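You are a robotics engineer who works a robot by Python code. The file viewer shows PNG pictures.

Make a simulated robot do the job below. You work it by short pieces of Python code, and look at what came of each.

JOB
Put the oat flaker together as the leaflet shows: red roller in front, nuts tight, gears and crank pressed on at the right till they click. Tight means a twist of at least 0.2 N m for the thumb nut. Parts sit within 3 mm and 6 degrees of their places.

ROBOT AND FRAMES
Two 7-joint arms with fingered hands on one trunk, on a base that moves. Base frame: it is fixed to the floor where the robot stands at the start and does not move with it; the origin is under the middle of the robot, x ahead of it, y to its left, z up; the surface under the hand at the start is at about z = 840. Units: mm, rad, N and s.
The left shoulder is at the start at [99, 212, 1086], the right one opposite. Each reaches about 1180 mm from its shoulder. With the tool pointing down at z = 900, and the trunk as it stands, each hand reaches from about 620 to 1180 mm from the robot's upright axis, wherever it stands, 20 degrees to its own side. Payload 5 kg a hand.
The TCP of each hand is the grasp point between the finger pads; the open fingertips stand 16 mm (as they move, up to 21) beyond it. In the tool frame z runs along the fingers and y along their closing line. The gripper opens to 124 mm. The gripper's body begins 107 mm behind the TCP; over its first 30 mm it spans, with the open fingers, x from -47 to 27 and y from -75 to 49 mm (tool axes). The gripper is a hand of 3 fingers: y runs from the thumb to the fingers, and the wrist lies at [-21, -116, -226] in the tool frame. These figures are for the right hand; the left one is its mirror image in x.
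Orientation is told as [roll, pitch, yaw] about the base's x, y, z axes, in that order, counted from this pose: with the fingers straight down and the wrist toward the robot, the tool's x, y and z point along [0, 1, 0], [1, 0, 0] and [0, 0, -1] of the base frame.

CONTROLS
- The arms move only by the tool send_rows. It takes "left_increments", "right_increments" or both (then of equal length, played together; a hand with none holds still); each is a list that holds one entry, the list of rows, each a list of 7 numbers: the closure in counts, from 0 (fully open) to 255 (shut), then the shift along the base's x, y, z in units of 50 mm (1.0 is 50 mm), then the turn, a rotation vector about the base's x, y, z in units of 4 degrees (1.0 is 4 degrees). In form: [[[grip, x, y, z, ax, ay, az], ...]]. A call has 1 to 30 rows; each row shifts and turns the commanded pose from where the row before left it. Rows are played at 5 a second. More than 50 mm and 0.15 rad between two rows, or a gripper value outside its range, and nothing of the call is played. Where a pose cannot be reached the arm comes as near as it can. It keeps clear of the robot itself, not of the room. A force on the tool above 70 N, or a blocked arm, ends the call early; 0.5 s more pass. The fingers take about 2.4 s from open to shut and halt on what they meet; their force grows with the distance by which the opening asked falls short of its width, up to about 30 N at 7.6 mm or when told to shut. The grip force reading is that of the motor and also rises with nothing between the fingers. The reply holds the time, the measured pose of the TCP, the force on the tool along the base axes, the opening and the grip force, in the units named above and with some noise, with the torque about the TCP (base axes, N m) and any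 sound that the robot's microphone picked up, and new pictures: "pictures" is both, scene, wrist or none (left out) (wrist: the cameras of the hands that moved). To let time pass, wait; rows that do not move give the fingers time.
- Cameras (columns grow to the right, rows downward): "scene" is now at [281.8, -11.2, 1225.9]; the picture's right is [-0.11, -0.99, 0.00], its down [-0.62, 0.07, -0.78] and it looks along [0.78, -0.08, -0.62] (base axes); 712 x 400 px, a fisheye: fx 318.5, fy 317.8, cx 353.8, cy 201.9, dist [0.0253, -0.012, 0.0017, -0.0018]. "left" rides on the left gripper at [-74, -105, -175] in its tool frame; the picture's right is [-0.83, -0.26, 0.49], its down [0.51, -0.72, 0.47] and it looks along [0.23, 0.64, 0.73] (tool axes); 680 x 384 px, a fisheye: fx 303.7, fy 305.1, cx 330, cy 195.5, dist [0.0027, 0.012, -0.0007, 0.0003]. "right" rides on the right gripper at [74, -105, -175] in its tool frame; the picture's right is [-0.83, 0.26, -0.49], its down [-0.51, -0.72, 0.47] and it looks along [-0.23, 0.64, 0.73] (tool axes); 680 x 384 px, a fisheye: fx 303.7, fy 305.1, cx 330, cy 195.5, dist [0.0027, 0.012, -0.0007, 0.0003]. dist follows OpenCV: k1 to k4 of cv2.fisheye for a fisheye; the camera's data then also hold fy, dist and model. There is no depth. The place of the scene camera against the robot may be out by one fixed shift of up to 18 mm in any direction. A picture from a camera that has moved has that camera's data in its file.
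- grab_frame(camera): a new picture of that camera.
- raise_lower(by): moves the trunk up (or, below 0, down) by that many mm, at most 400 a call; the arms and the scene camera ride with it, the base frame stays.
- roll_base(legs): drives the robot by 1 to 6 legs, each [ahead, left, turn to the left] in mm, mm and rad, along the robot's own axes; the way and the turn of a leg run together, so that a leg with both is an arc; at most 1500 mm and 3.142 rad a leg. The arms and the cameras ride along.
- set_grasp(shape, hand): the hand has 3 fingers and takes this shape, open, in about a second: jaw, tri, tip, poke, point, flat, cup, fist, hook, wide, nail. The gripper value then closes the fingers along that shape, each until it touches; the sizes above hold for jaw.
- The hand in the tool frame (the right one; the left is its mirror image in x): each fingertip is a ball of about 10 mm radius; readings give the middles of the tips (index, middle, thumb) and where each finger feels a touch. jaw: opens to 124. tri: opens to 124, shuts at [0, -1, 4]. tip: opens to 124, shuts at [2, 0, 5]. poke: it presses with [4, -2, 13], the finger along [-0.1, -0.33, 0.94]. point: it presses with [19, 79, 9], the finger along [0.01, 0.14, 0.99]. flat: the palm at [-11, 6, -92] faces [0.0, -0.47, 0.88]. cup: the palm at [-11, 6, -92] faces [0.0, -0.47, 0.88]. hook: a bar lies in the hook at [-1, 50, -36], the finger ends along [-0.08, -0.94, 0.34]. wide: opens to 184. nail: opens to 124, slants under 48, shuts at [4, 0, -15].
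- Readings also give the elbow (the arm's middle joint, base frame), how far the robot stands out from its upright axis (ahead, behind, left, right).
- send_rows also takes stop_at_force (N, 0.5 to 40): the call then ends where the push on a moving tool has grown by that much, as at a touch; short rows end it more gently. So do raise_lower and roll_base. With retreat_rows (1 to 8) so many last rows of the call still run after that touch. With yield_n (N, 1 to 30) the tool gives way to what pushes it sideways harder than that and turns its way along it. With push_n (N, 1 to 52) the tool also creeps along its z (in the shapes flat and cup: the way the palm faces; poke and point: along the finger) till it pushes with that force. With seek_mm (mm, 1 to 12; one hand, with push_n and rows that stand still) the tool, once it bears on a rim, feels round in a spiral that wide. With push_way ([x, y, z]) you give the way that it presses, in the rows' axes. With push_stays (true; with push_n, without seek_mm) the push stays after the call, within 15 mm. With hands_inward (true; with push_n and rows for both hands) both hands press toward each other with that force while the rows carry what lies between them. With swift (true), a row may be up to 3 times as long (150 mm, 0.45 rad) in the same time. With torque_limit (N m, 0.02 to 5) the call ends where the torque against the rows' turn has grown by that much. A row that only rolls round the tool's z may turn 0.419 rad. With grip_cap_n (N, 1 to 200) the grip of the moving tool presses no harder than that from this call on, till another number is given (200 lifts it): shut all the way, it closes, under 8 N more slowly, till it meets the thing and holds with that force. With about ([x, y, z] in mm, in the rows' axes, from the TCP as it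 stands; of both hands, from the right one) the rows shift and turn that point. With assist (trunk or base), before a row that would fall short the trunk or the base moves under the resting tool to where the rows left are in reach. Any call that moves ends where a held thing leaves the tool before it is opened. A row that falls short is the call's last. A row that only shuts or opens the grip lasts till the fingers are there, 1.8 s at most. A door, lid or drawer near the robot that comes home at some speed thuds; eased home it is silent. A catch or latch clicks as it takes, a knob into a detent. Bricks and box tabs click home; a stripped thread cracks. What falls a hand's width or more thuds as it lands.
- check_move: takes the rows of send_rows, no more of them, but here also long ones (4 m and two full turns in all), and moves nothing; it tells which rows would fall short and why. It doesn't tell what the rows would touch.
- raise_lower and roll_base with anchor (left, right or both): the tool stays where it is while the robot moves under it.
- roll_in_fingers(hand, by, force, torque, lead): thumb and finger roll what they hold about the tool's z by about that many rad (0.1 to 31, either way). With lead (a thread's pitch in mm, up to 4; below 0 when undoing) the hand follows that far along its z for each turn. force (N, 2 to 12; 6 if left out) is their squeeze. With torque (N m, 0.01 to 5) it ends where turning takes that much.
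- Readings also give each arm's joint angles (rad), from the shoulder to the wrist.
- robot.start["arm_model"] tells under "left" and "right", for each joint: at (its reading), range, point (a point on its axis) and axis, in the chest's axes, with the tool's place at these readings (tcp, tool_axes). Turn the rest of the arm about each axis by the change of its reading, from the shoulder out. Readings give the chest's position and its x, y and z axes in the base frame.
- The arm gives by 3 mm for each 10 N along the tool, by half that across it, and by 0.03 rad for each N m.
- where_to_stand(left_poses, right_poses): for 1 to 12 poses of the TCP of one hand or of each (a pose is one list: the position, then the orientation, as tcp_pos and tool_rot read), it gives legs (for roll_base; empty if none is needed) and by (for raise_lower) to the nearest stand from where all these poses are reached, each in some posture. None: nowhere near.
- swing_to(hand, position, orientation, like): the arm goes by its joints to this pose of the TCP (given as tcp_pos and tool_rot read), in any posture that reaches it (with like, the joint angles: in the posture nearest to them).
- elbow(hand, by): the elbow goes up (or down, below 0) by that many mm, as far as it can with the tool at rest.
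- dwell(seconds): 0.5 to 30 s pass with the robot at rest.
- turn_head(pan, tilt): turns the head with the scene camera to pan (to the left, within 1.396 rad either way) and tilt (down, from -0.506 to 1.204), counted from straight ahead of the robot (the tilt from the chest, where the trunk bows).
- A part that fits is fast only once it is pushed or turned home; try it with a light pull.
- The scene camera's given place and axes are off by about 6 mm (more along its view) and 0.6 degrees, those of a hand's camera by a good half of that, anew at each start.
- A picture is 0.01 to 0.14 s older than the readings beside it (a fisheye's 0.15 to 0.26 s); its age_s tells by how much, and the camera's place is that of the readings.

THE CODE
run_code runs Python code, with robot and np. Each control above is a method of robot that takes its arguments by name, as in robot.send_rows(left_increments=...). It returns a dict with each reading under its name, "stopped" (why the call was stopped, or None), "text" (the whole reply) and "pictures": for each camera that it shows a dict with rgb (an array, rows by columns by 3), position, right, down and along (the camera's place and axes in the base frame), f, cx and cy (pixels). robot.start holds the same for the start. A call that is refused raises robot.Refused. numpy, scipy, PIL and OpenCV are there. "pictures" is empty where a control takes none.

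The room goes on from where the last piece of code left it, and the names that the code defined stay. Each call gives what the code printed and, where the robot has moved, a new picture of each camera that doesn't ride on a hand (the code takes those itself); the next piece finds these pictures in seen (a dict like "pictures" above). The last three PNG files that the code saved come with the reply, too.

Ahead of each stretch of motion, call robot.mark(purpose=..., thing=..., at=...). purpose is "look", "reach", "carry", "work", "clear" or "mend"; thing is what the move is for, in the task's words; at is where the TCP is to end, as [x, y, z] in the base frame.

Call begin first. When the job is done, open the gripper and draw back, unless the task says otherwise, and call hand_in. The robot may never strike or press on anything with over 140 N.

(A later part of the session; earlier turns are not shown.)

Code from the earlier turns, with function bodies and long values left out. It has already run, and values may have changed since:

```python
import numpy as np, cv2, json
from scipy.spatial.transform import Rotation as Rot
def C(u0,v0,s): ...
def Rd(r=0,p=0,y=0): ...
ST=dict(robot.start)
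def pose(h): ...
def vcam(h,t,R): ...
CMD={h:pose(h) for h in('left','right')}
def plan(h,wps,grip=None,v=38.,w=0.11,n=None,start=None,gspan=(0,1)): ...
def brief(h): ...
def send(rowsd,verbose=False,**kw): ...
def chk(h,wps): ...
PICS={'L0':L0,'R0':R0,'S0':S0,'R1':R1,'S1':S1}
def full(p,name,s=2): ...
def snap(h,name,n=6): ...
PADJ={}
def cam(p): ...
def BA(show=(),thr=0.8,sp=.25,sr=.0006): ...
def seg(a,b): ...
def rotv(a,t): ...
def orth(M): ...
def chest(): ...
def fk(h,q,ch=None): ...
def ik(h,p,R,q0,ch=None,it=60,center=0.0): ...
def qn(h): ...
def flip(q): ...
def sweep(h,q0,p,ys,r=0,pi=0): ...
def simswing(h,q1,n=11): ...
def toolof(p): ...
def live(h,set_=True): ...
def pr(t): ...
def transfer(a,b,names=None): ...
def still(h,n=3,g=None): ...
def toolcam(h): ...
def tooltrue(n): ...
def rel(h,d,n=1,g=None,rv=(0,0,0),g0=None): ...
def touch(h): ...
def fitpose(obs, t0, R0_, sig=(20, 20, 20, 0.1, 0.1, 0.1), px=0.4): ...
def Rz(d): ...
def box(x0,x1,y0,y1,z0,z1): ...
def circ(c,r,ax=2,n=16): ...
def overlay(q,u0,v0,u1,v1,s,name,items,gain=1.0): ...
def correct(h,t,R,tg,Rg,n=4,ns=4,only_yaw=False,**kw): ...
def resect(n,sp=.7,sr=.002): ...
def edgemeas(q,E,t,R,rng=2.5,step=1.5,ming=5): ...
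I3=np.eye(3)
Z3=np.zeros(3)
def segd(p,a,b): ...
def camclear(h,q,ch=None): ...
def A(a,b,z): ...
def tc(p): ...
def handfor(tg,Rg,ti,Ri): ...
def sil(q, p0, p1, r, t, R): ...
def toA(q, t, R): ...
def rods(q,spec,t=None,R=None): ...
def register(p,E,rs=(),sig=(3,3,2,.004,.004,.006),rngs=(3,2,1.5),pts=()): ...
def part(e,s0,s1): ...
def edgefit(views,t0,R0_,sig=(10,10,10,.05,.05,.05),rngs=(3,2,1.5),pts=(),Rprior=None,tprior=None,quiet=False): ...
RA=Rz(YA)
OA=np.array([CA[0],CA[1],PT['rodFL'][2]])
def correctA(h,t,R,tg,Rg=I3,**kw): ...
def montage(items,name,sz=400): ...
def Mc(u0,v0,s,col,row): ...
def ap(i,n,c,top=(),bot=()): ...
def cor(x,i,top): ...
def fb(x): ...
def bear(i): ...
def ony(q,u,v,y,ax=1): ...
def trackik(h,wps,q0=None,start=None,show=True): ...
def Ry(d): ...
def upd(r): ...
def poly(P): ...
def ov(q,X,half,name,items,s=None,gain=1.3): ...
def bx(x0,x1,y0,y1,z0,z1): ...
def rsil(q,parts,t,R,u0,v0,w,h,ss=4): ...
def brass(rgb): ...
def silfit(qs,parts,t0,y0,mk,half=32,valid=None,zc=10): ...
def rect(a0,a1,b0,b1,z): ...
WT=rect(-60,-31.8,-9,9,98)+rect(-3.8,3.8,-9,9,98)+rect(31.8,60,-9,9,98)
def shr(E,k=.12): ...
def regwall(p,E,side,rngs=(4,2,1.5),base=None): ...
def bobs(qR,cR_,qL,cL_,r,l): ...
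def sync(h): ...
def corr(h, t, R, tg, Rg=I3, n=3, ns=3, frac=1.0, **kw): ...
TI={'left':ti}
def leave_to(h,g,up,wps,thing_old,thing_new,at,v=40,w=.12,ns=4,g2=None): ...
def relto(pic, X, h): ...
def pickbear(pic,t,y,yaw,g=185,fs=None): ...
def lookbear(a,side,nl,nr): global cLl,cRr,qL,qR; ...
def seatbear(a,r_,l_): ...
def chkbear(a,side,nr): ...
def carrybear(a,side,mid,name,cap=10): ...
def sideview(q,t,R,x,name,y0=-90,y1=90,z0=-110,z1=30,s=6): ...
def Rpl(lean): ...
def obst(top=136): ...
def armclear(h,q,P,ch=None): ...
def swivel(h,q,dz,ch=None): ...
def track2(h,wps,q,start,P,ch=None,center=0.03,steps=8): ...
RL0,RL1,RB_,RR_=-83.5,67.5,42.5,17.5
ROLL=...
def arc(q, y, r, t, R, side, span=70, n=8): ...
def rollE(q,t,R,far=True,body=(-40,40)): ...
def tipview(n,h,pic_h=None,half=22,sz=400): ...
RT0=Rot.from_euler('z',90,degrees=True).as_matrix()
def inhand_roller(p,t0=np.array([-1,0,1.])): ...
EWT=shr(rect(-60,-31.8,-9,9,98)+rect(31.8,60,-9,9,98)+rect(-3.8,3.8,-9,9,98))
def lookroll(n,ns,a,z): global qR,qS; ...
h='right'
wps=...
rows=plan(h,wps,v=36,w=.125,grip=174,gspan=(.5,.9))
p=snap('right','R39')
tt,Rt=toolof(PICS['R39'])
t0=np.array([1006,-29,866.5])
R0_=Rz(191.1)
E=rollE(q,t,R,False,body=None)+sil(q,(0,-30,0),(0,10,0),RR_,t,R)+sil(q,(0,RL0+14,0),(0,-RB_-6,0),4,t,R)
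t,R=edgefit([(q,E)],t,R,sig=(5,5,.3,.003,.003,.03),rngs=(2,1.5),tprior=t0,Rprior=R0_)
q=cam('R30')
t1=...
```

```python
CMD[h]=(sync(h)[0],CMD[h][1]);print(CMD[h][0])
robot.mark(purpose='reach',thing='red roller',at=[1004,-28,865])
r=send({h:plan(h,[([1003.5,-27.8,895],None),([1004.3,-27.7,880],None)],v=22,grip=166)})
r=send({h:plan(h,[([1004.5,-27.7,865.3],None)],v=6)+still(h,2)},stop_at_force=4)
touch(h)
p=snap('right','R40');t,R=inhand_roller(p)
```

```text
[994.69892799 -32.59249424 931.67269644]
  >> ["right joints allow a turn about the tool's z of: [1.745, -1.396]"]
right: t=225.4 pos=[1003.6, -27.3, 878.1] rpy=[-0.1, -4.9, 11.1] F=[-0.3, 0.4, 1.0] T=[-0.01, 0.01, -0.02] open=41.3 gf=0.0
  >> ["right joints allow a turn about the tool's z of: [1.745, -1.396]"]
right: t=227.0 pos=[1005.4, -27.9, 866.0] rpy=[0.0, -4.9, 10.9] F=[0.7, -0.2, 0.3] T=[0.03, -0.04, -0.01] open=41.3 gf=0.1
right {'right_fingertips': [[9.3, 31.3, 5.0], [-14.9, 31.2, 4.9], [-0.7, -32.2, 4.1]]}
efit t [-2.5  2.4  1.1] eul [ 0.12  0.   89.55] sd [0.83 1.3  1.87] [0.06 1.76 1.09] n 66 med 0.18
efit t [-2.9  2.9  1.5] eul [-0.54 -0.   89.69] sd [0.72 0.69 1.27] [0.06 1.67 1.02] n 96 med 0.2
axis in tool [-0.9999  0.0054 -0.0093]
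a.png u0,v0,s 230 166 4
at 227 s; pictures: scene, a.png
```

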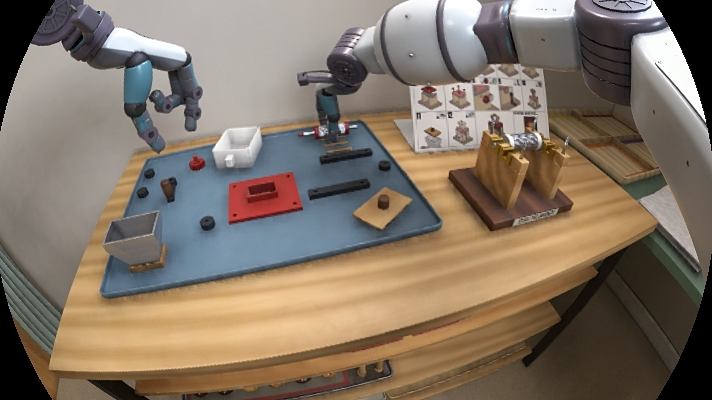

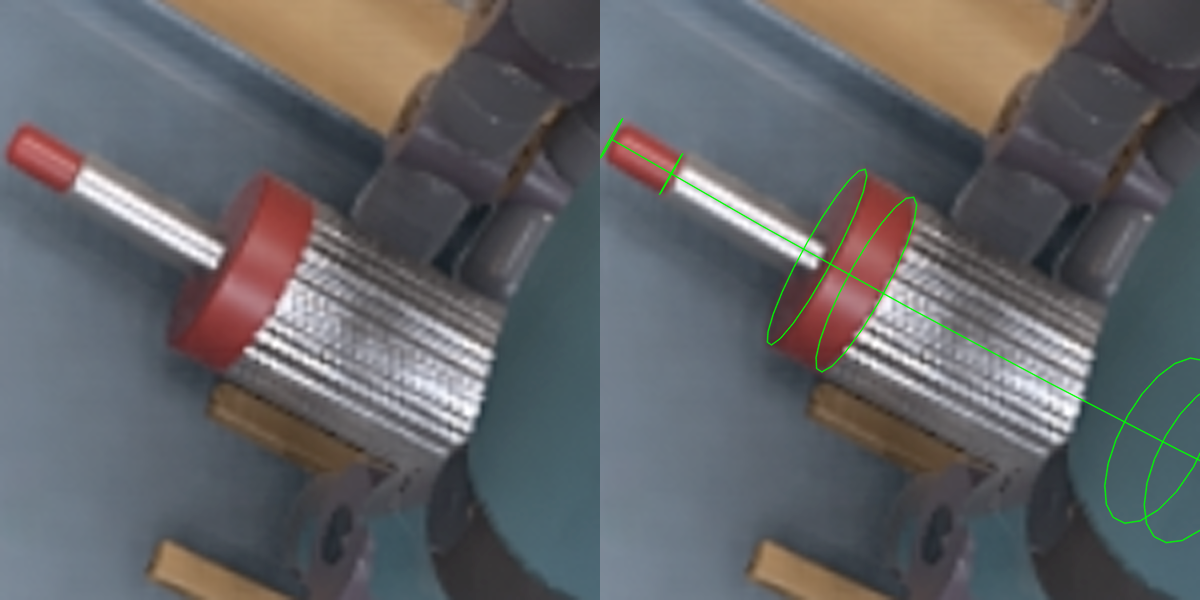

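```python
r=send({h:rel(h,[1.8,0.35,-1.8],2,g=178)+still(h,1,255)+still(h,2,255)},grip_cap_n=18)
touch(h)
p=snap('right','R41');t,R=inhand_roller(p)
```

```text
>> ["right joints allow a turn about the tool's z of: [1.745, -1.396]"]
right: t=228.6 pos=[1005.2, -26.8, 864.0] rpy=[0.0, -4.9, 11.1] F=[0.8, 0.4, 0.6] T=[0.03, 0.04, -0.05] open=31.0 gf=17.9
right {'right_fingertips': [[7.5, 25.2, 5.1], [-16.1, 25.7, 5.1], [0.2, -24.7, 2.5]], 'right_touch': [[8.4, 17.7, 3.8], [-16.0, 18.2, 4.9], [1.4, -17.7, 4.1]]}
efit t [-3.7  2.1 -0.5] eul [ 0.57  0.   89.35] sd [0.86 1.36 1.87] [0.06 1.73 1.07] n 66 med 0.22
efit t [-4.   2.6  0. ] eul [ 0.37  0.   89.36] sd [0.75 0.73 1.26] [0.06 1.65 1.01] n 93 med 0.22
axis in tool [-0.9999  0.0111  0.0065]
a.png u0,v0,s 232 166 4
at 229 s; pictures: scene, a.png
```

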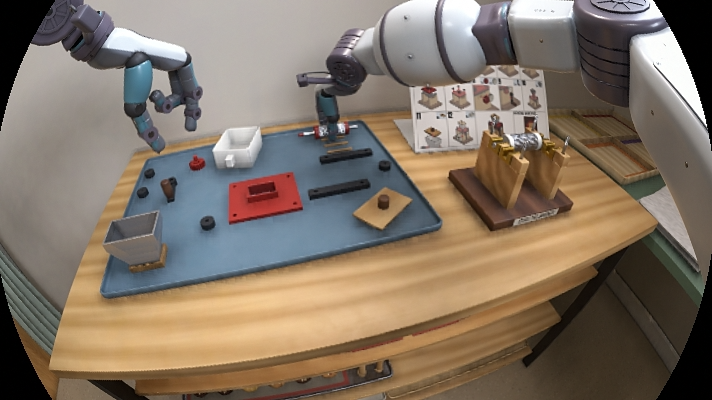

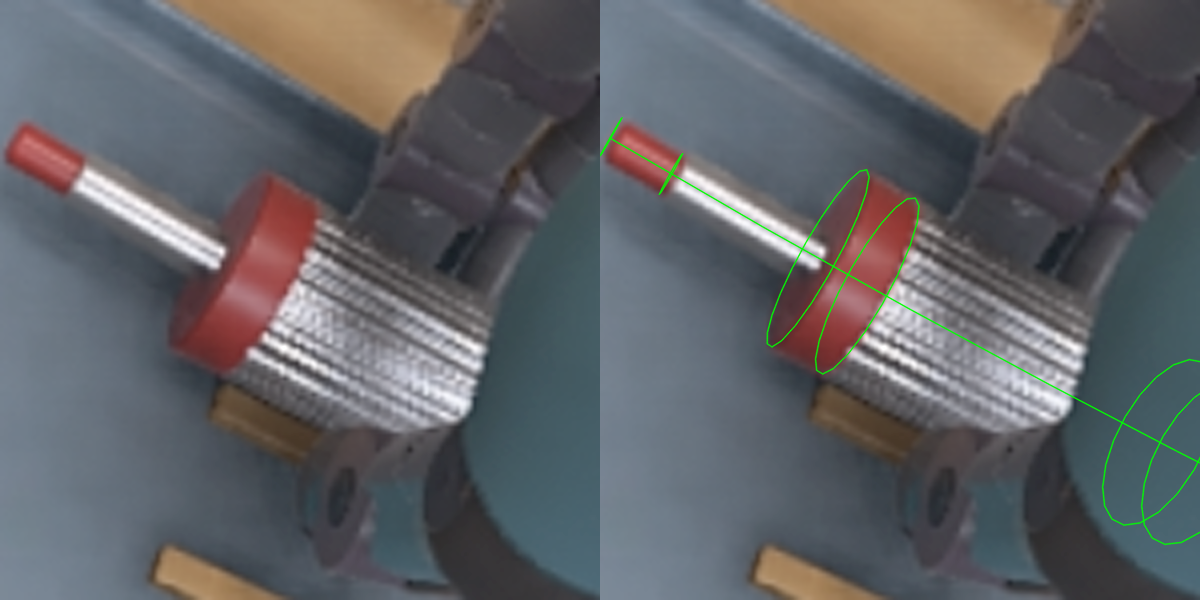

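```python
ph,Rh=handfor(A(-17.8,0,122),Rpl(50),np.array([-3.6,1.5,0.]),I3)
robot.mark(purpose='carry',thing='red roller',at=(ph-[0,0,28]).round().tolist())
r=send({h:plan(h,[(CMD[h][0]+[-2,-.5,28],None)],v=9)},grip_cap_n=24)
touch(h)
if ST['right_opening']>22 and ST['right_force'][2]<-3.5:
    p0=CMD[h][0]
    wps=[(p0+[-20,-8,45],Rd(0,-3,20)),([890,-115,1025],Rd(0,0,65)),([800,-240,1068],Rd(0,12,125)),(ph+[-8,15,62],Rz(-12)@Rpl(42)),(ph+[0,0,12],Rh)]
    track2(h,wps,qn(h),CMD[h],obst());chk(h,wps)
    rows=plan(h,wps,v=24,w=.105);print(len(rows))
```

```text
>> ["right joints allow a turn about the tool's z of: [1.745, -1.396]"]
right: t=230.2 pos=[1004.8, -26.7, 892.7] rpy=[0.0, -4.9, 10.9] F=[-0.1, 0.6, -5.9] T=[0.04, -0.01, -0.01] open=28.4 gf=24.6
right {'right_fingertips': [[8.7, 23.0, 5.0], [-14.9, 25.2, 4.8], [0.2, -24.7, 2.5]], 'right_touch': [[9.7, 18.0, 4.0], [-15.4, 17.8, 5.1], [0.0, -17.6, 2.9]]}
[984. -36. 936.] [ 0. -3. 20.] [ 2.45  0.44 -1.83  1.27  1.46 -0.88  0.58] err 0.0 cam 108 el [ 536. -388. 1179.] clear 119 130
[ 890. -115. 1025.] [ 0.  0. 65.] [ 2.36  0.63 -1.46  1.29  1.93 -1.22 -0.48] err 0.0 cam 96 el [ 502. -467. 1147.] clear 116 123
[ 800. -240. 1068.] [  0.  12. 125.] [ 2.41  0.67 -1.39  1.23  2.08 -1.88 -1.45] err 0.0 cam 20 el [ 488. -482. 1166.] clear 138 147
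[ 704. -373. 1051.] [  0.  42. 176.] [ 2.5   1.12 -1.47  1.89  1.75 -1.82 -2.28] err 0.0 cam 89 el [ 329. -628. 1154.] clear 111 239
[ 712. -388. 1001.] [   0.   50. -172.] [ 2.4   1.25 -1.45  1.99  1.62 -1.63 -2.53] err 0.0 cam 103 el [ 283. -655. 1120.] clear 69 324
every row is in reach
right fingertips at the last pose, as now bent (base frame): [[703.0, -398.0, 979.0], [699.0, -374.0, 979.0], [730.0, -385.0, 1018.0]]
34
at 230 s; pictures: scene
```

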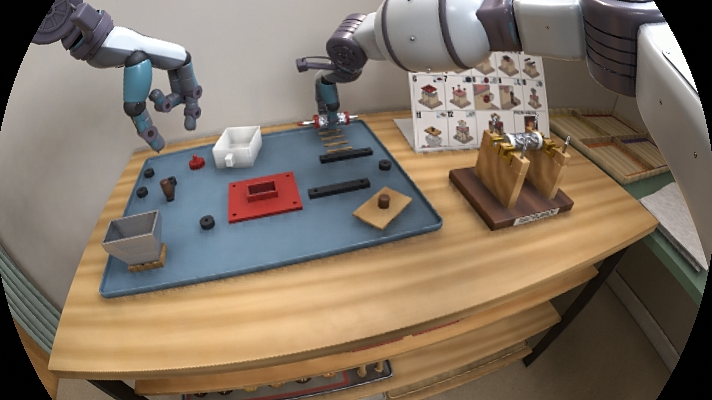

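```python
wps=[(p0+[-20,-8,45],Rd(0,-3,20)),([890,-115,1025],Rd(0,0,65)),([805,-240,1068],Rd(0,8,125)),(ph+[-4,12,66],Rz(-10)@Rpl(42)),(ph+[-1,0,2],Rh)]
rows=plan(h,wps,v=24,w=.105)
r=send({h:rows+still(h,4)},grip_cap_n=30)
touch(h)
p=snap('right','R42');full(p,'c.png')
t,R=inhand_roller(p)
```

```text
>> ["right joints allow a turn about the tool's z of: [4.538, -1.396]"]
  >> ["right joints allow a turn about the tool's z of: [2.269, -0.873]"]
right: t=239.0 pos=[713.4, -387.3, 992.0] rpy=[-0.1, 50.1, -171.8] F=[0.1, 0.8, -5.6] T=[-0.02, 0.01, 0.0] open=27.8 gf=29.5
right {'right_fingertips': [[5.8, 25.3, 5.6], [-16.1, 24.9, 5.2], [1.1, -23.2, 2.9]], 'right_touch': [[8.1, 19.1, 3.7], [-16.6, 17.7, 4.0], [0.8, -16.1, 3.0]]}
efit t [-3.3  1.1  0.8] eul [-0.51 -0.   89.17] sd [1.24 1.23 2.72] [0.06 2.08 1.59] n 37 med 0.29
efit t [-2.9  0.7  0.1] eul [-0.3  -0.   89.18] sd [1.01 0.71 1.3 ] [0.06 2.07 1.32] n 101 med 0.21
axis in tool [-0.9999  0.0143 -0.0052]
a.png u0,v0,s 230 168 4
at 239 s; pictures: scene, c.png, a.png
```

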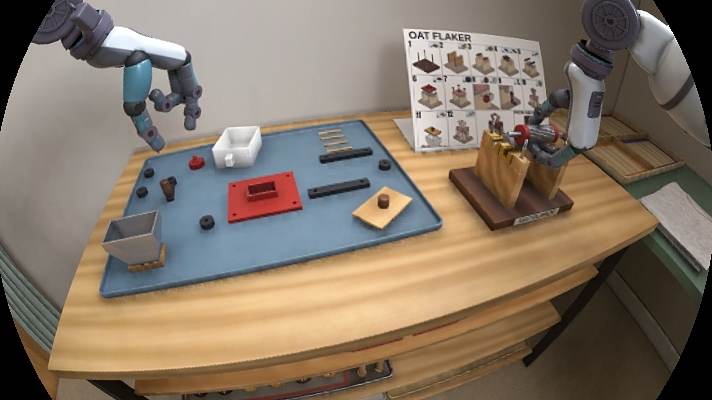

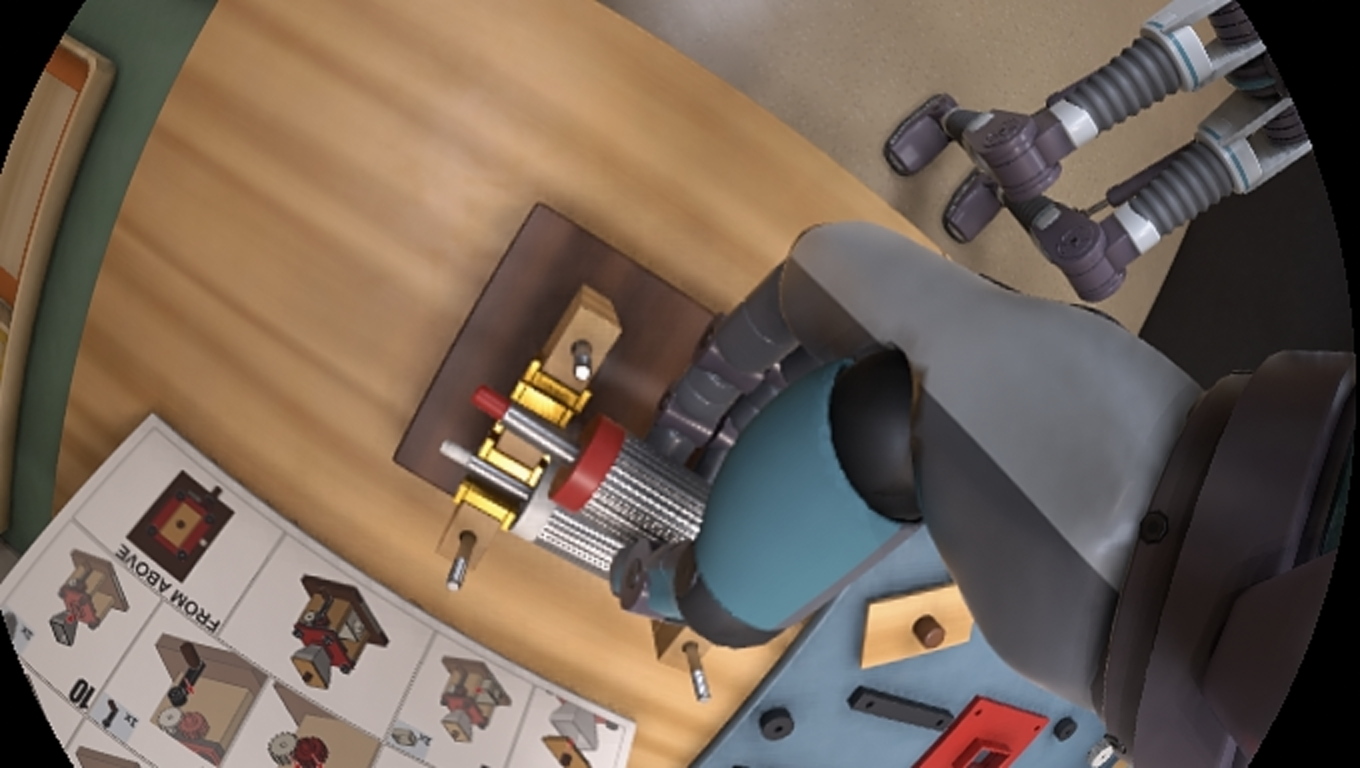

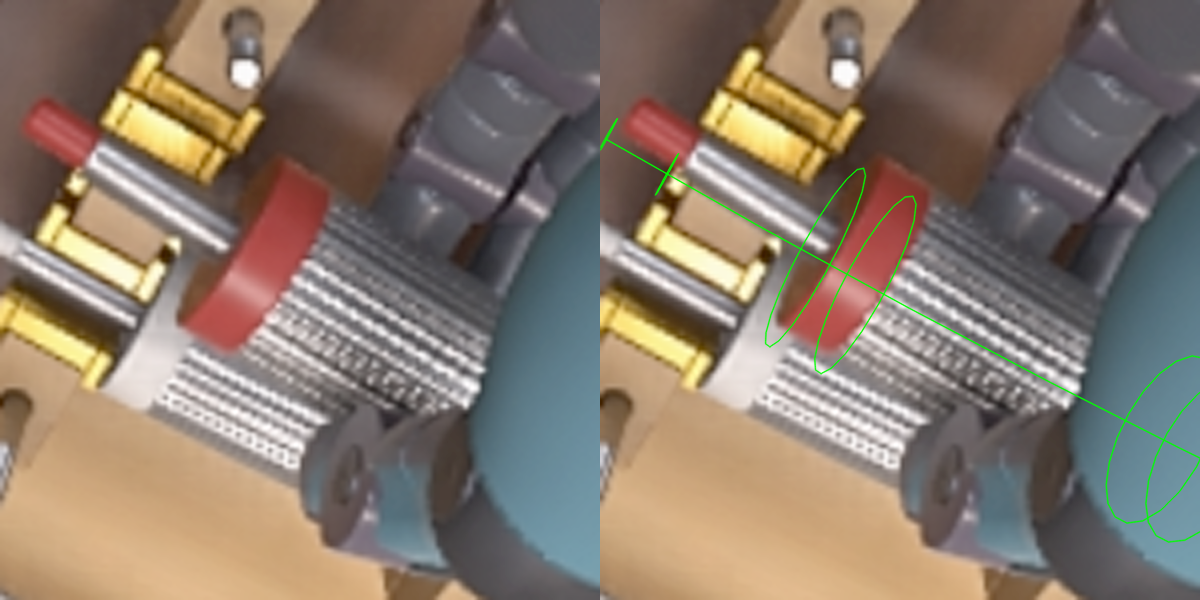

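```python
q=tc(PICS['R42']);c=C(230,168,4)
t,R=fitpose([(q,(0,RL0,0),c(32,116)),(q,(0,RL0+12,0),c(93,150)),(q,(0,-RB_+10,0),c(279,273))],np.array([-3,1,-3.]),RT0,sig=(3,3,4,.001,.05,.05))
E=rollE(q,t,R,False,body=None)+sil(q,(0,-30,0),(0,-5,0),RR_,t,R)+sil(q,(0,RL0+14,0),(0,-RB_-6,0),4,t,R)
t,R=edgefit([(q,E)],t,R,sig=(4,3,3,.001,.05,.05),rngs=(2.5,1.5));print(R[:,1])
ov(q,t+[25,0,0],75,'a.png',[(ROLL,t,R,(0,255,0))],s=4)
tin,Rin=t,R
tt,Rt=toolof(PICS['R42']);print('A frame',RA.T@(tt+Rt@t-OA),RA.T@Rt@R[:,1])
qq=cam('R42');ov(qq,A(0,-45,100),85,'b.png',[(WT,A(0,-56,1.5),RA,(0,255,255)),(EWT,A(0,-56,1.5),RA,(0,255,0))],s=4)
print(np.round(np.array(EWT),1).tolist())
```

```text
fit t [-4.6  1.9 -0.3] eul [ 3.000e-01 -1.000e-02  9.265e+01] sd [0.2 1.2 1.8] [0.06 2.22 1.43] res [0.2, -0.5, -0.5, 0.6, 0.2, -0.1]
efit t [-2.4 -0.1 -2.7] eul [ 1.540e+00 -6.000e-02  9.199e+01] sd [0.84 1.   1.69] [0.06 1.75 1.13] n 111 med 0.32
[-0.99903583 -0.03472848  0.02685791]
a.png u0,v0,s 231 167 4
A frame [-18.01031935   0.38388225 126.8697125 ] [0.04646118 0.99888816 0.00798767]
b.png u0,v0,s 185 149 4
[[[-56.6, -9.0, 98.0], [-35.2, -9.0, 98.0]], [[-31.8, -6.8, 98.0], [-31.8, 6.8, 98.0]], [[-35.2, 9.0, 98.0], [-56.6, 9.0, 98.0]], [[-60.0, 6.8, 98.0], [-60.0, -6.8, 98.0]], [[35.2, -9.0, 98.0], [56.6, -9.0, 98.0]], [[60.0, -6.8, 98.0], [60.0, 6.8, 98.0]], [[56.6, 9.0, 98.0], [35.2, 9.0, 98.0]], [[31.8, 6.8, 98.0], [31.8, -6.8, 98.0]], [[-2.9, -9.0, 98.0], [2.9, -9.0, 98.0]], [[3.8, -6.8, 98.0], [3.8, 6.8, 98.0]], [[2.9, 9.0, 98.0], [-2.9, 9.0, 98.0]], [[-3.8, 6.8, 98.0], [-3.8, -6.8, 98.0]]]
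at 239 s; pictures: a.png, b.png
```

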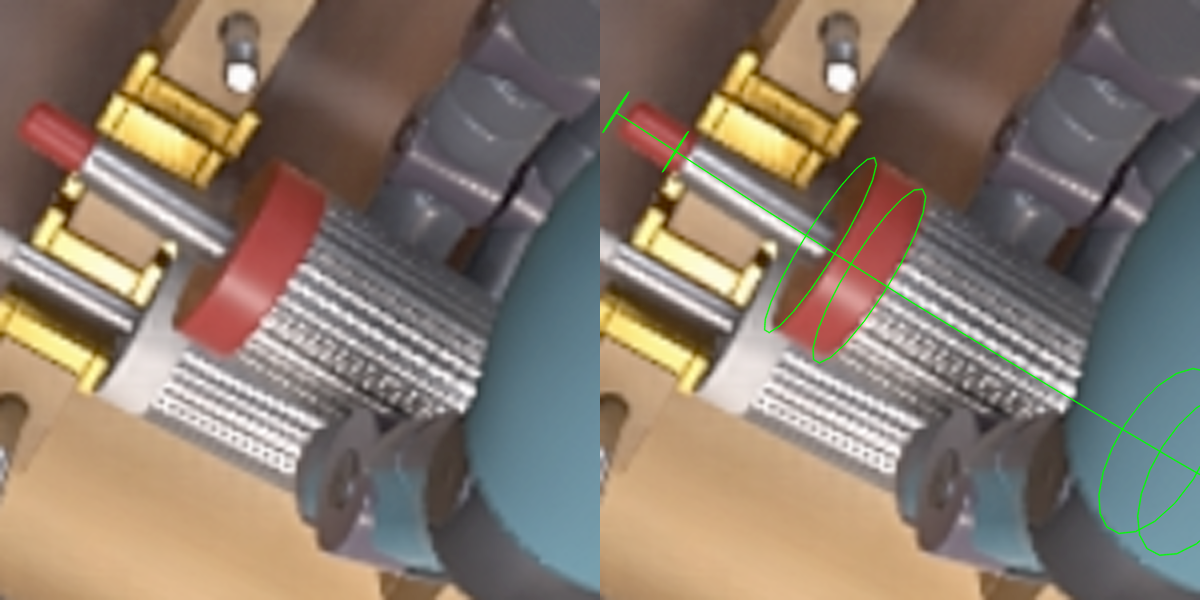

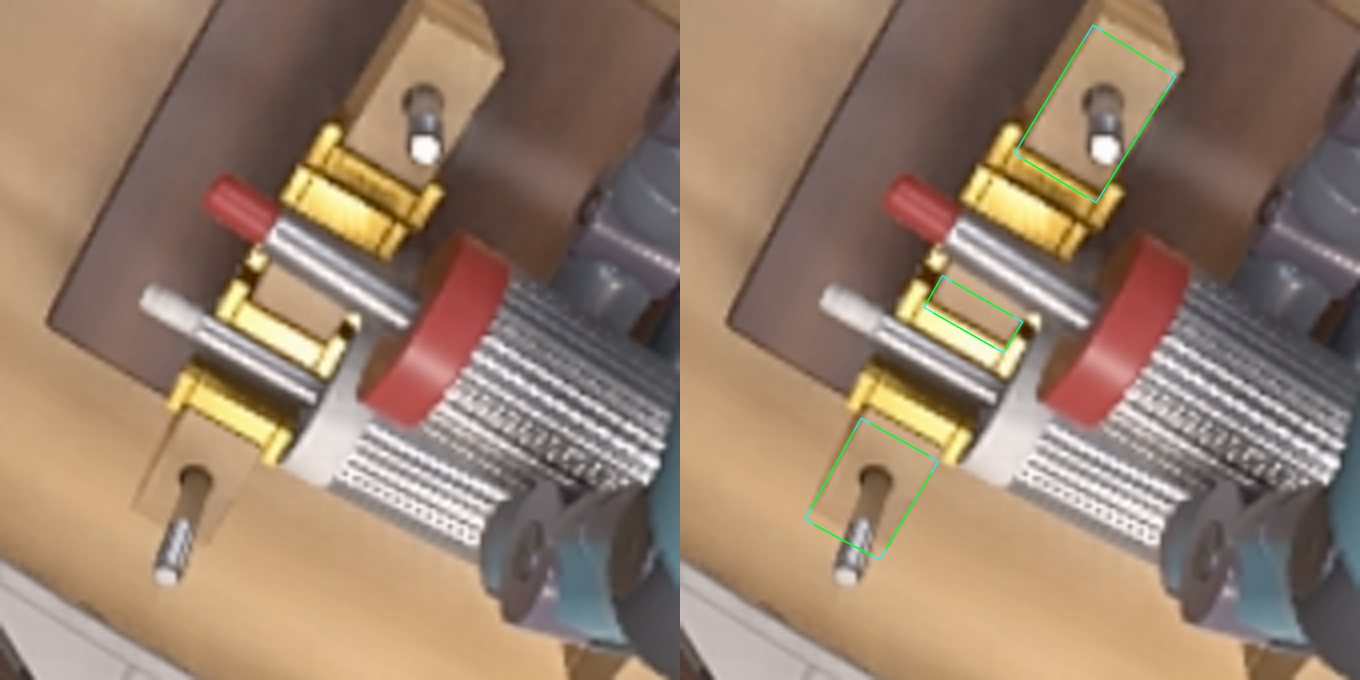

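```python
c=C(185,149,4)
pts=[(qq,(-46,0,134.5),c(425,149)),(qq,(46,0,134.5),c(167,575)),(qq,(-46,0,98),c(423,102)),(qq,(46,0,98),c(195,479)),(qq,(-60,9,98),c(503,65)),(qq,(60,-9,98),c(132,506))]
tw,Rw=edgefit([(qq,EWT[:8])],A(0,-56,1.5),RA,sig=(3,3,2,.006,.006,.01),rngs=(2,1.5),pts=pts)
qR=toA(qq,tw,Rw)
snap('scene','S14');transfer('S3','S14',['plFR','plFL','b1L','b1R','b2L','b2R','nutR','lid1','lid2','lid3','lid4','nutM','lfBL','baseNL','baseNR']);resect('S14',sp=1.5);qS=toA(cam('S14'),A(0,-56,1.5),RA)
t0=Rw.T@(tt+Rt@tin-tw);print(t0)
ax=Rw.T@Rt@Rin[:,1];R0_=Rot.from_rotvec(np.cross([0,1,0],ax)).as_matrix()
E=rollE(qR,t0,R0_,False,body=None)+sil(qR,(0,-30,0),(0,-5,0),RR_,t0,R0_)+sil(qR,(0,RL0+14,0),(0,-RB_-6,0),4,t0,R0_)
ES_=arc(qS,RB_-10,RR_,t0,R0_,1)+sil(qS,(0,RB_-9,0),(0,RB_-1,0),RR_,t0,R0_)
t,R=edgefit([(qR,E),(qS,ES_)],t0,R0_,sig=(4,4,3,.03,.001,.05),rngs=(2.5,1.5))
items=[(ROLL,t,R,(0,255,0)),(WT,Z3,I3,(0,255,255)),(WT,np.array([0,112,0]),I3,(0,255,255)),(ROLL,np.array([17.8,56,90.5]),I3,(255,0,255))]
ov(qR,[0,15,105],85,'a.png',items,s=4);ov(qS,[-15,75,110],38,'b.png',items,s=8)
```

```text
efit t [ 734.3 -437.5  864.6] eul [-0.12 -0.02  8.41] sd [0.62 0.57 0.68] [0.3  0.31 0.13] n 122 med 0.16
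S14 adj [-1.2  0.4 -0.4] [ 0.001   0.002  -0.0014] maxres 136.2
[-15.55994461  55.80914901 128.02371397]
efit t [-15.4  56.2 126.8] eul [ 0.48  0.01 -1.59] sd [0.41 0.68 0.83] [1.29 0.06 0.48] n 133 med 0.34
a.png u0,v0,s 191 152 4
b.png u0,v0,s 489 104 8
at 239 s; pictures: a.png, b.png
```

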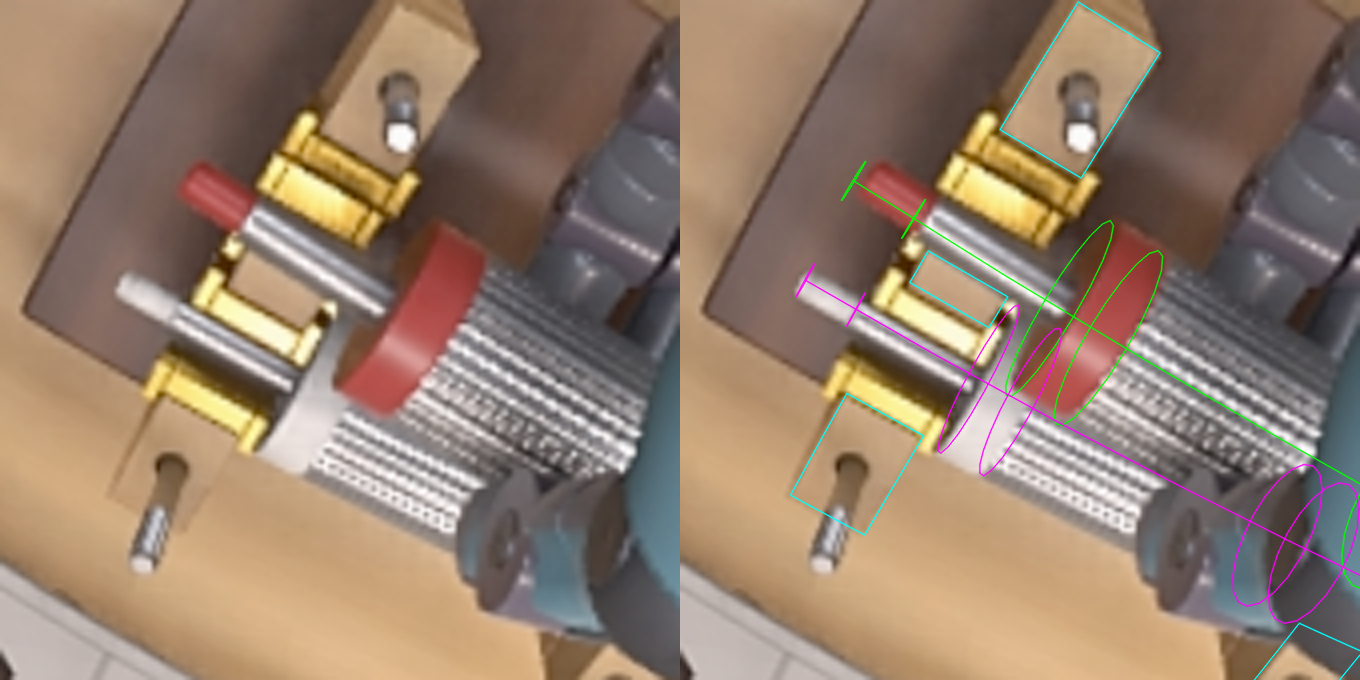

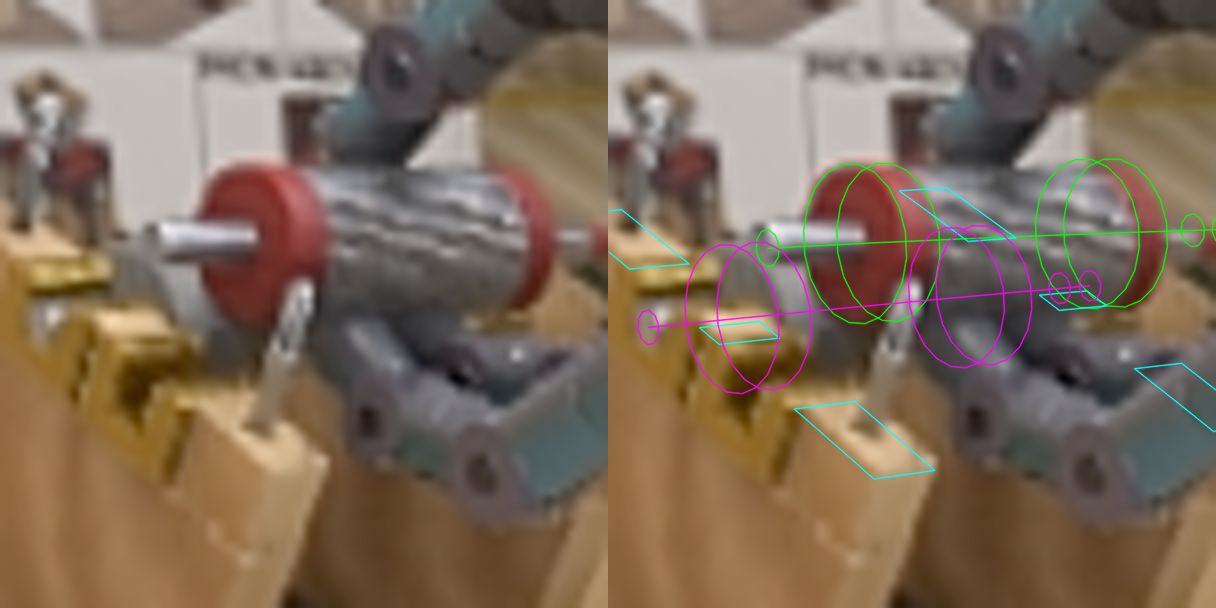

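```python
c=C(191,152,4);cs=C(489,104,8)
pts=[(qR,(0,RL0,0),c(189,176)),(qR,(0,RL0+12,0),c(245,211)),(qR,(0,-RB_+10,0),c(436,337)),(qS,(0,67.5,0),cs(153,237)),(qS,(0,RB_,0),cs(252,238)),(qS,(0,-65,0),cs(574,238))]
t,R=fitpose(pts,t,R,sig=(4,4,4,.05,.001,.05))
E=rollE(qR,t,R,False,body=None)+sil(qR,(0,-30,0),(0,-5,0),RR_,t,R)[:1]+sil(qR,(0,RL0+14,0),(0,-RB_-6,0),4,t,R)
ES_=sil(qS,(0,RB_-9,0),(0,RB_-1,0),RR_,t,R)+sil(qS,(0,RB_+8,0),(0,65,0),4,t,R)+sil(qS,(0,-30,0),(0,25,0),RR_,t,R)
t,R=edgefit([(qR,E),(qS,ES_)],t,R,sig=(4,4,3,.03,.001,.05),rngs=(1.5,1.2),pts=pts)
items=[(ROLL,t,R,(0,255,0)),(WT,Z3,I3,(0,255,255)),(WT,np.array([0,112,0]),I3,(0,255,255))]
ov(qR,[0,15,105],85,'a.png',items,s=4);ov(qS,[-15,65,110],40,'b.png',items,s=8)
print(t+R@[0,-56,0],t+R@[0,56,0])
```

```text
fit t [-15.9  57.5 127.8] eul [ 1.65  0.05 -2.6 ] sd [0.4 0.2 0.5] [0.52 0.06 0.4 ] res [-0.5, -0.6, 0.2, 0.5, 0.2, -0.2, 0.4, 0.1, -1.1, -0.2, -0.7, -0.2]
efit t [-15.5  57.8 125.7] eul [ 1.88  0.06 -2.17] sd [0.3  0.21 0.51] [0.62 0.06 0.28] n 93 med 0.22
a.png u0,v0,s 191 152 4
b.png u0,v0,s 490 102 8
[-17.64706197   1.83916157 123.83329997] [-13.40117691 113.69809132 127.51464417]
at 239 s; pictures: a.png, b.png
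```

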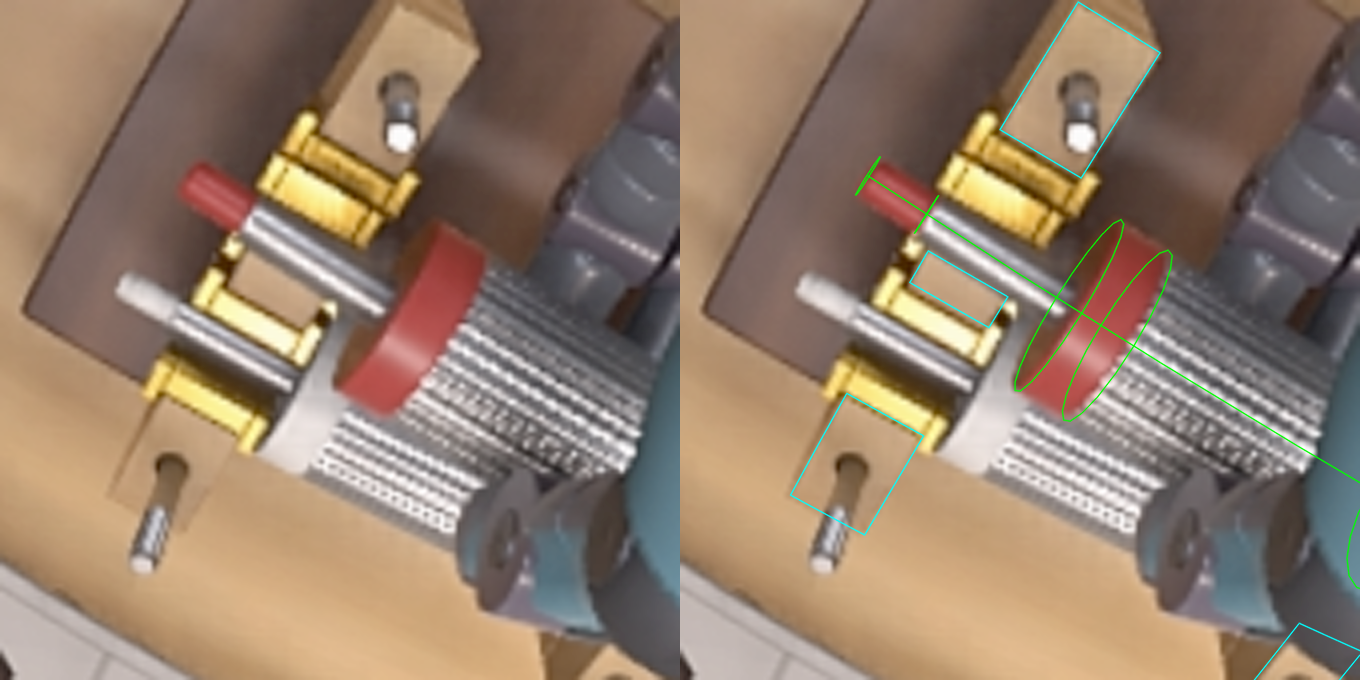

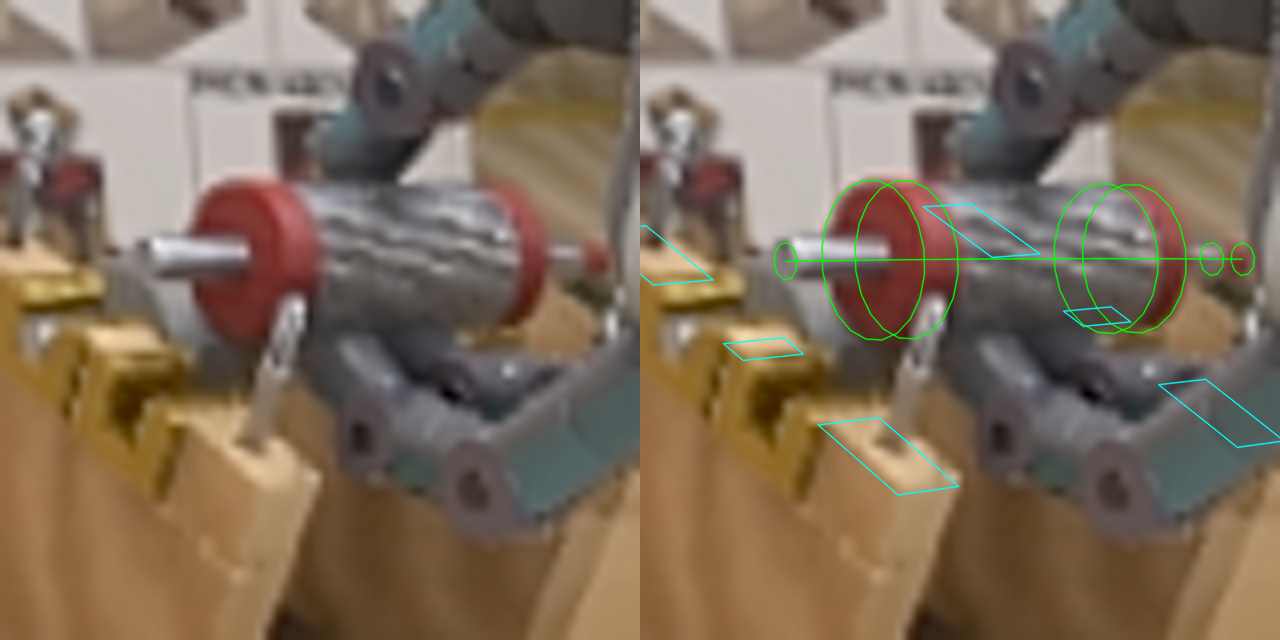

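```python
TI[h]=np.array([-3.5,1,-1.])
r=corr(h,t,R,(-17.8,56,118.5),n=4,ns=4)
def lookred(n,ns,t0,R0_):
    global qR,qS
    snap('right',n);snap('scene',ns);qq=cam(n)
    tw,Rw=edgefit([(qq,EWT[:8])],A(0,-56,1.5)+DW,RA,sig=(3,3,1.5,.004,.004,.01),rngs=(5,3,2,1.5));qR=toA(qq,tw,Rw)
    PADJ[ns]=PADJ['S14'];qS=toA(cam(ns),A(0,-56,1.5),RA)
    t,R=np.array(t0,float),R0_
    for rg in((4,2.5),(1.5,1.2)):
        E=rollE(qR,t,R,False,body=None)+sil(qR,(0,-30,0),(0,-5,0),RR_,t,R)[:1]+sil(qR,(0,RL0+14,0),(0,-RB_-6,0),4,t,R)
        ES_=sil(qS,(0,RB_-9,0),(0,RB_-1,0),RR_,t,R)+sil(qS,(0,RB_+8,0),(0,65,0),4,t,R)+sil(qS,(0,-30,0),(0,25,0),RR_,t,R)+arc(qS,RB_-10,RR_,t,R,1)
        t,R=edgefit([(qR,E),(qS,ES_)],t,R,sig=(3,3,2,.02,.001,.03),rngs=rg,tprior=t0,Rprior=R0_)
    items=[(ROLL,t,R,(0,255,0)),(WT,Z3,I3,(0,255,255)),(WT,np.array([0,112,0]),I3,(0,255,255))]
    ov(qR,[0,15,105],85,'a.png',items,s=4);ov(qS,[-15,65,110],40,'b.png',items,s=8)
    print(t+R@[0,-56,0],t+R@[0,56,0]);return t,R
DW=tw-A(0,-56,1.5)
t,R=lookred('R43','S15',(-17.8,56,118.5),I3)
```

```text
move [-1.9 -2.  -7.1] [-1.86 -0.3   2.17]
  >> ["right joints allow a turn about the tool's z of: [2.443, -0.698]"]
right: t=240.9 pos=[709.7, -389.1, 983.8] rpy=[2.5, 50.5, -167.4] F=[0.1, -0.6, -5.7] T=[-0.01, -0.01, 0.0] open=27.5 gf=30.2
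efit t [ 733.7 -439.   864.7] eul [0.01 0.01 7.76] sd [0.48 0.43 0.73] [0.23 0.22 0.2 ] n 102 med 0.12
efit t [-17.5  56.8 116.6] eul [-0.37  0.    0.32] sd [0.43 0.44 0.67] [0.8  0.06 0.49] n 150 med 0.48
efit t [-18.8  56.5 118.6] eul [-0.08  0.    1.03] sd [0.39 0.47 0.7 ] [0.85 0.06 0.48] n 129 med 0.31
a.png u0,v0,s 190 156 4
b.png u0,v0,s 490 102 8
[-17.83962648   0.54474055 118.63898674] [-19.85961712 112.5264228  118.4890614 ]
at 241 s; pictures: scene, a.png, b.png
```

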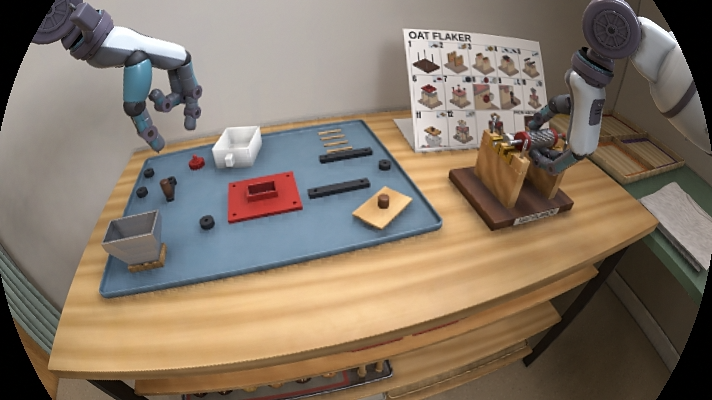

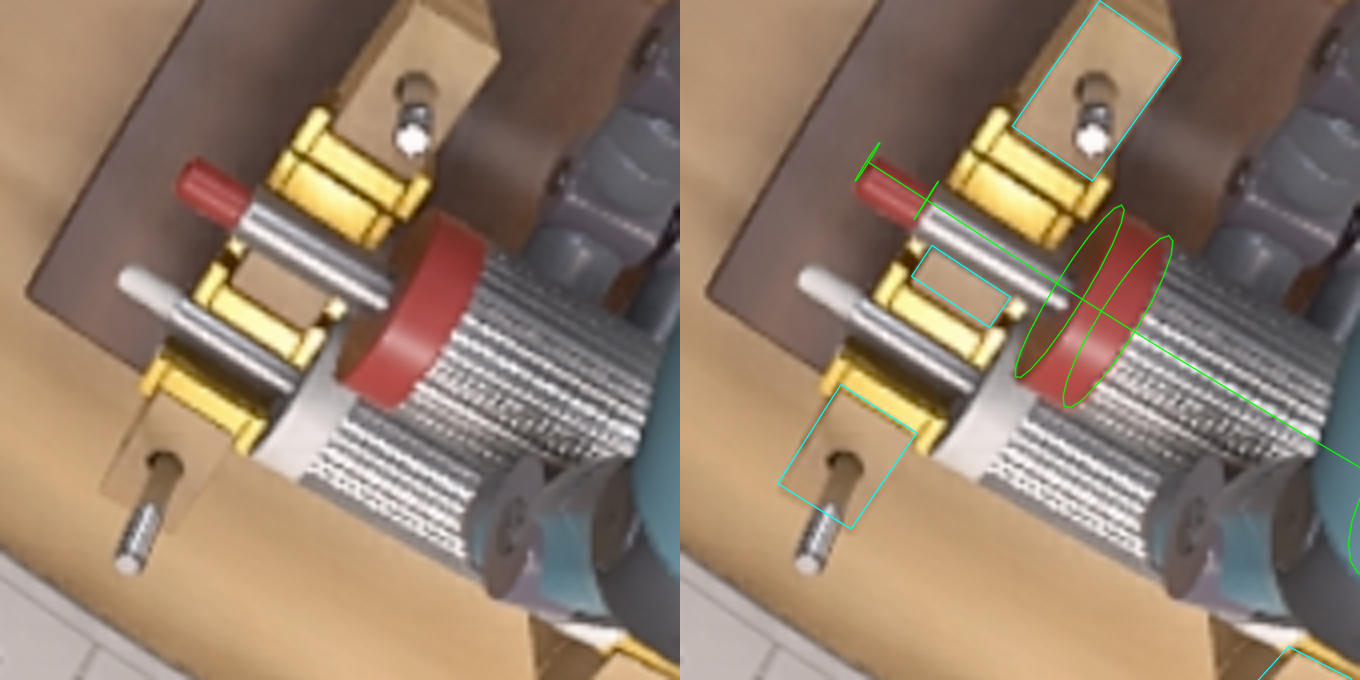

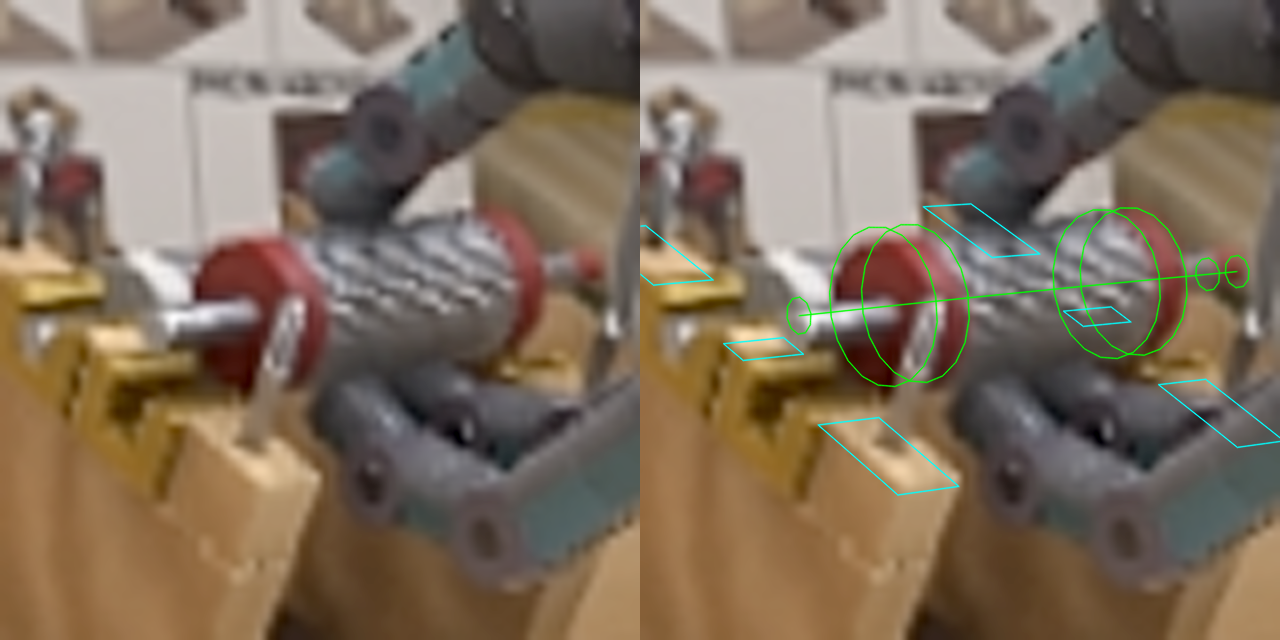

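```python
c=C(190,156,4);cs=C(490,102,8)
pts=[(qR,(0,RL0,0),c(186,172)),(qR,(0,RL0+12,0),c(242,208)),(qR,(0,-RB_+10,0),c(437,327)),(qS,(0,67.5,0),cs(165,325)),(qS,(0,RB_,0),cs(256,314)),(qS,(0,-78,0),cs(588,265))]
t,R=fitpose(pts,t,R,sig=(4,4,4,.05,.001,.05))
E=rollE(qR,t,R,False,body=None)+sil(qR,(0,-30,0),(0,-5,0),RR_,t,R)[:1]+sil(qR,(0,RL0+14,0),(0,-RB_-6,0),4,t,R)
ES_=sil(qS,(0,RB_-9,0),(0,RB_-1,0),RR_,t,R)+sil(qS,(0,RB_+8,0),(0,65,0),4,t,R)+sil(qS,(0,-30,0),(0,25,0),RR_,t,R)
t,R=edgefit([(qR,E),(qS,ES_)],t,R,sig=(4,4,3,.03,.001,.05),rngs=(1.5,1.2),pts=pts)
items=[(ROLL,t,R,(0,255,0)),(WT,Z3,I3,(0,255,255)),(WT,np.array([0,112,0]),I3,(0,255,255)),(ROLL,np.array([17.8,56,90.5]),I3,(255,0,255))]
ov(qR,[0,15,105],85,'a.png',items,s=4);ov(qS,[-15,65,110],40,'b.png',items,s=8)
print(t+R@[0,-56,0],t+R@[0,56,0])
```

```text
fit t [-19.8  56.8 119.3] eul [-1.19  0.03  2.47] sd [0.4 0.2 0.5] [0.49 0.06 0.35] res [-0.8, -0.1, 0.3, 0.1, 0.3, -0.7, 0.0, -0.1, -1.1, -0.3, -0.6, -0.3]
efit t [-19.4  56.3 118.4] eul [-0.99  0.03  2.68] sd [0.3  0.22 0.42] [0.43 0.06 0.26] n 102 med 0.23
a.png u0,v0,s 190 156 4
b.png u0,v0,s 490 102 8
[-16.78637374   0.40750556 119.31677099] [-22.02842568 112.26807251 117.3842977 ]
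at 241 s; pictures: a.png, b.png
```

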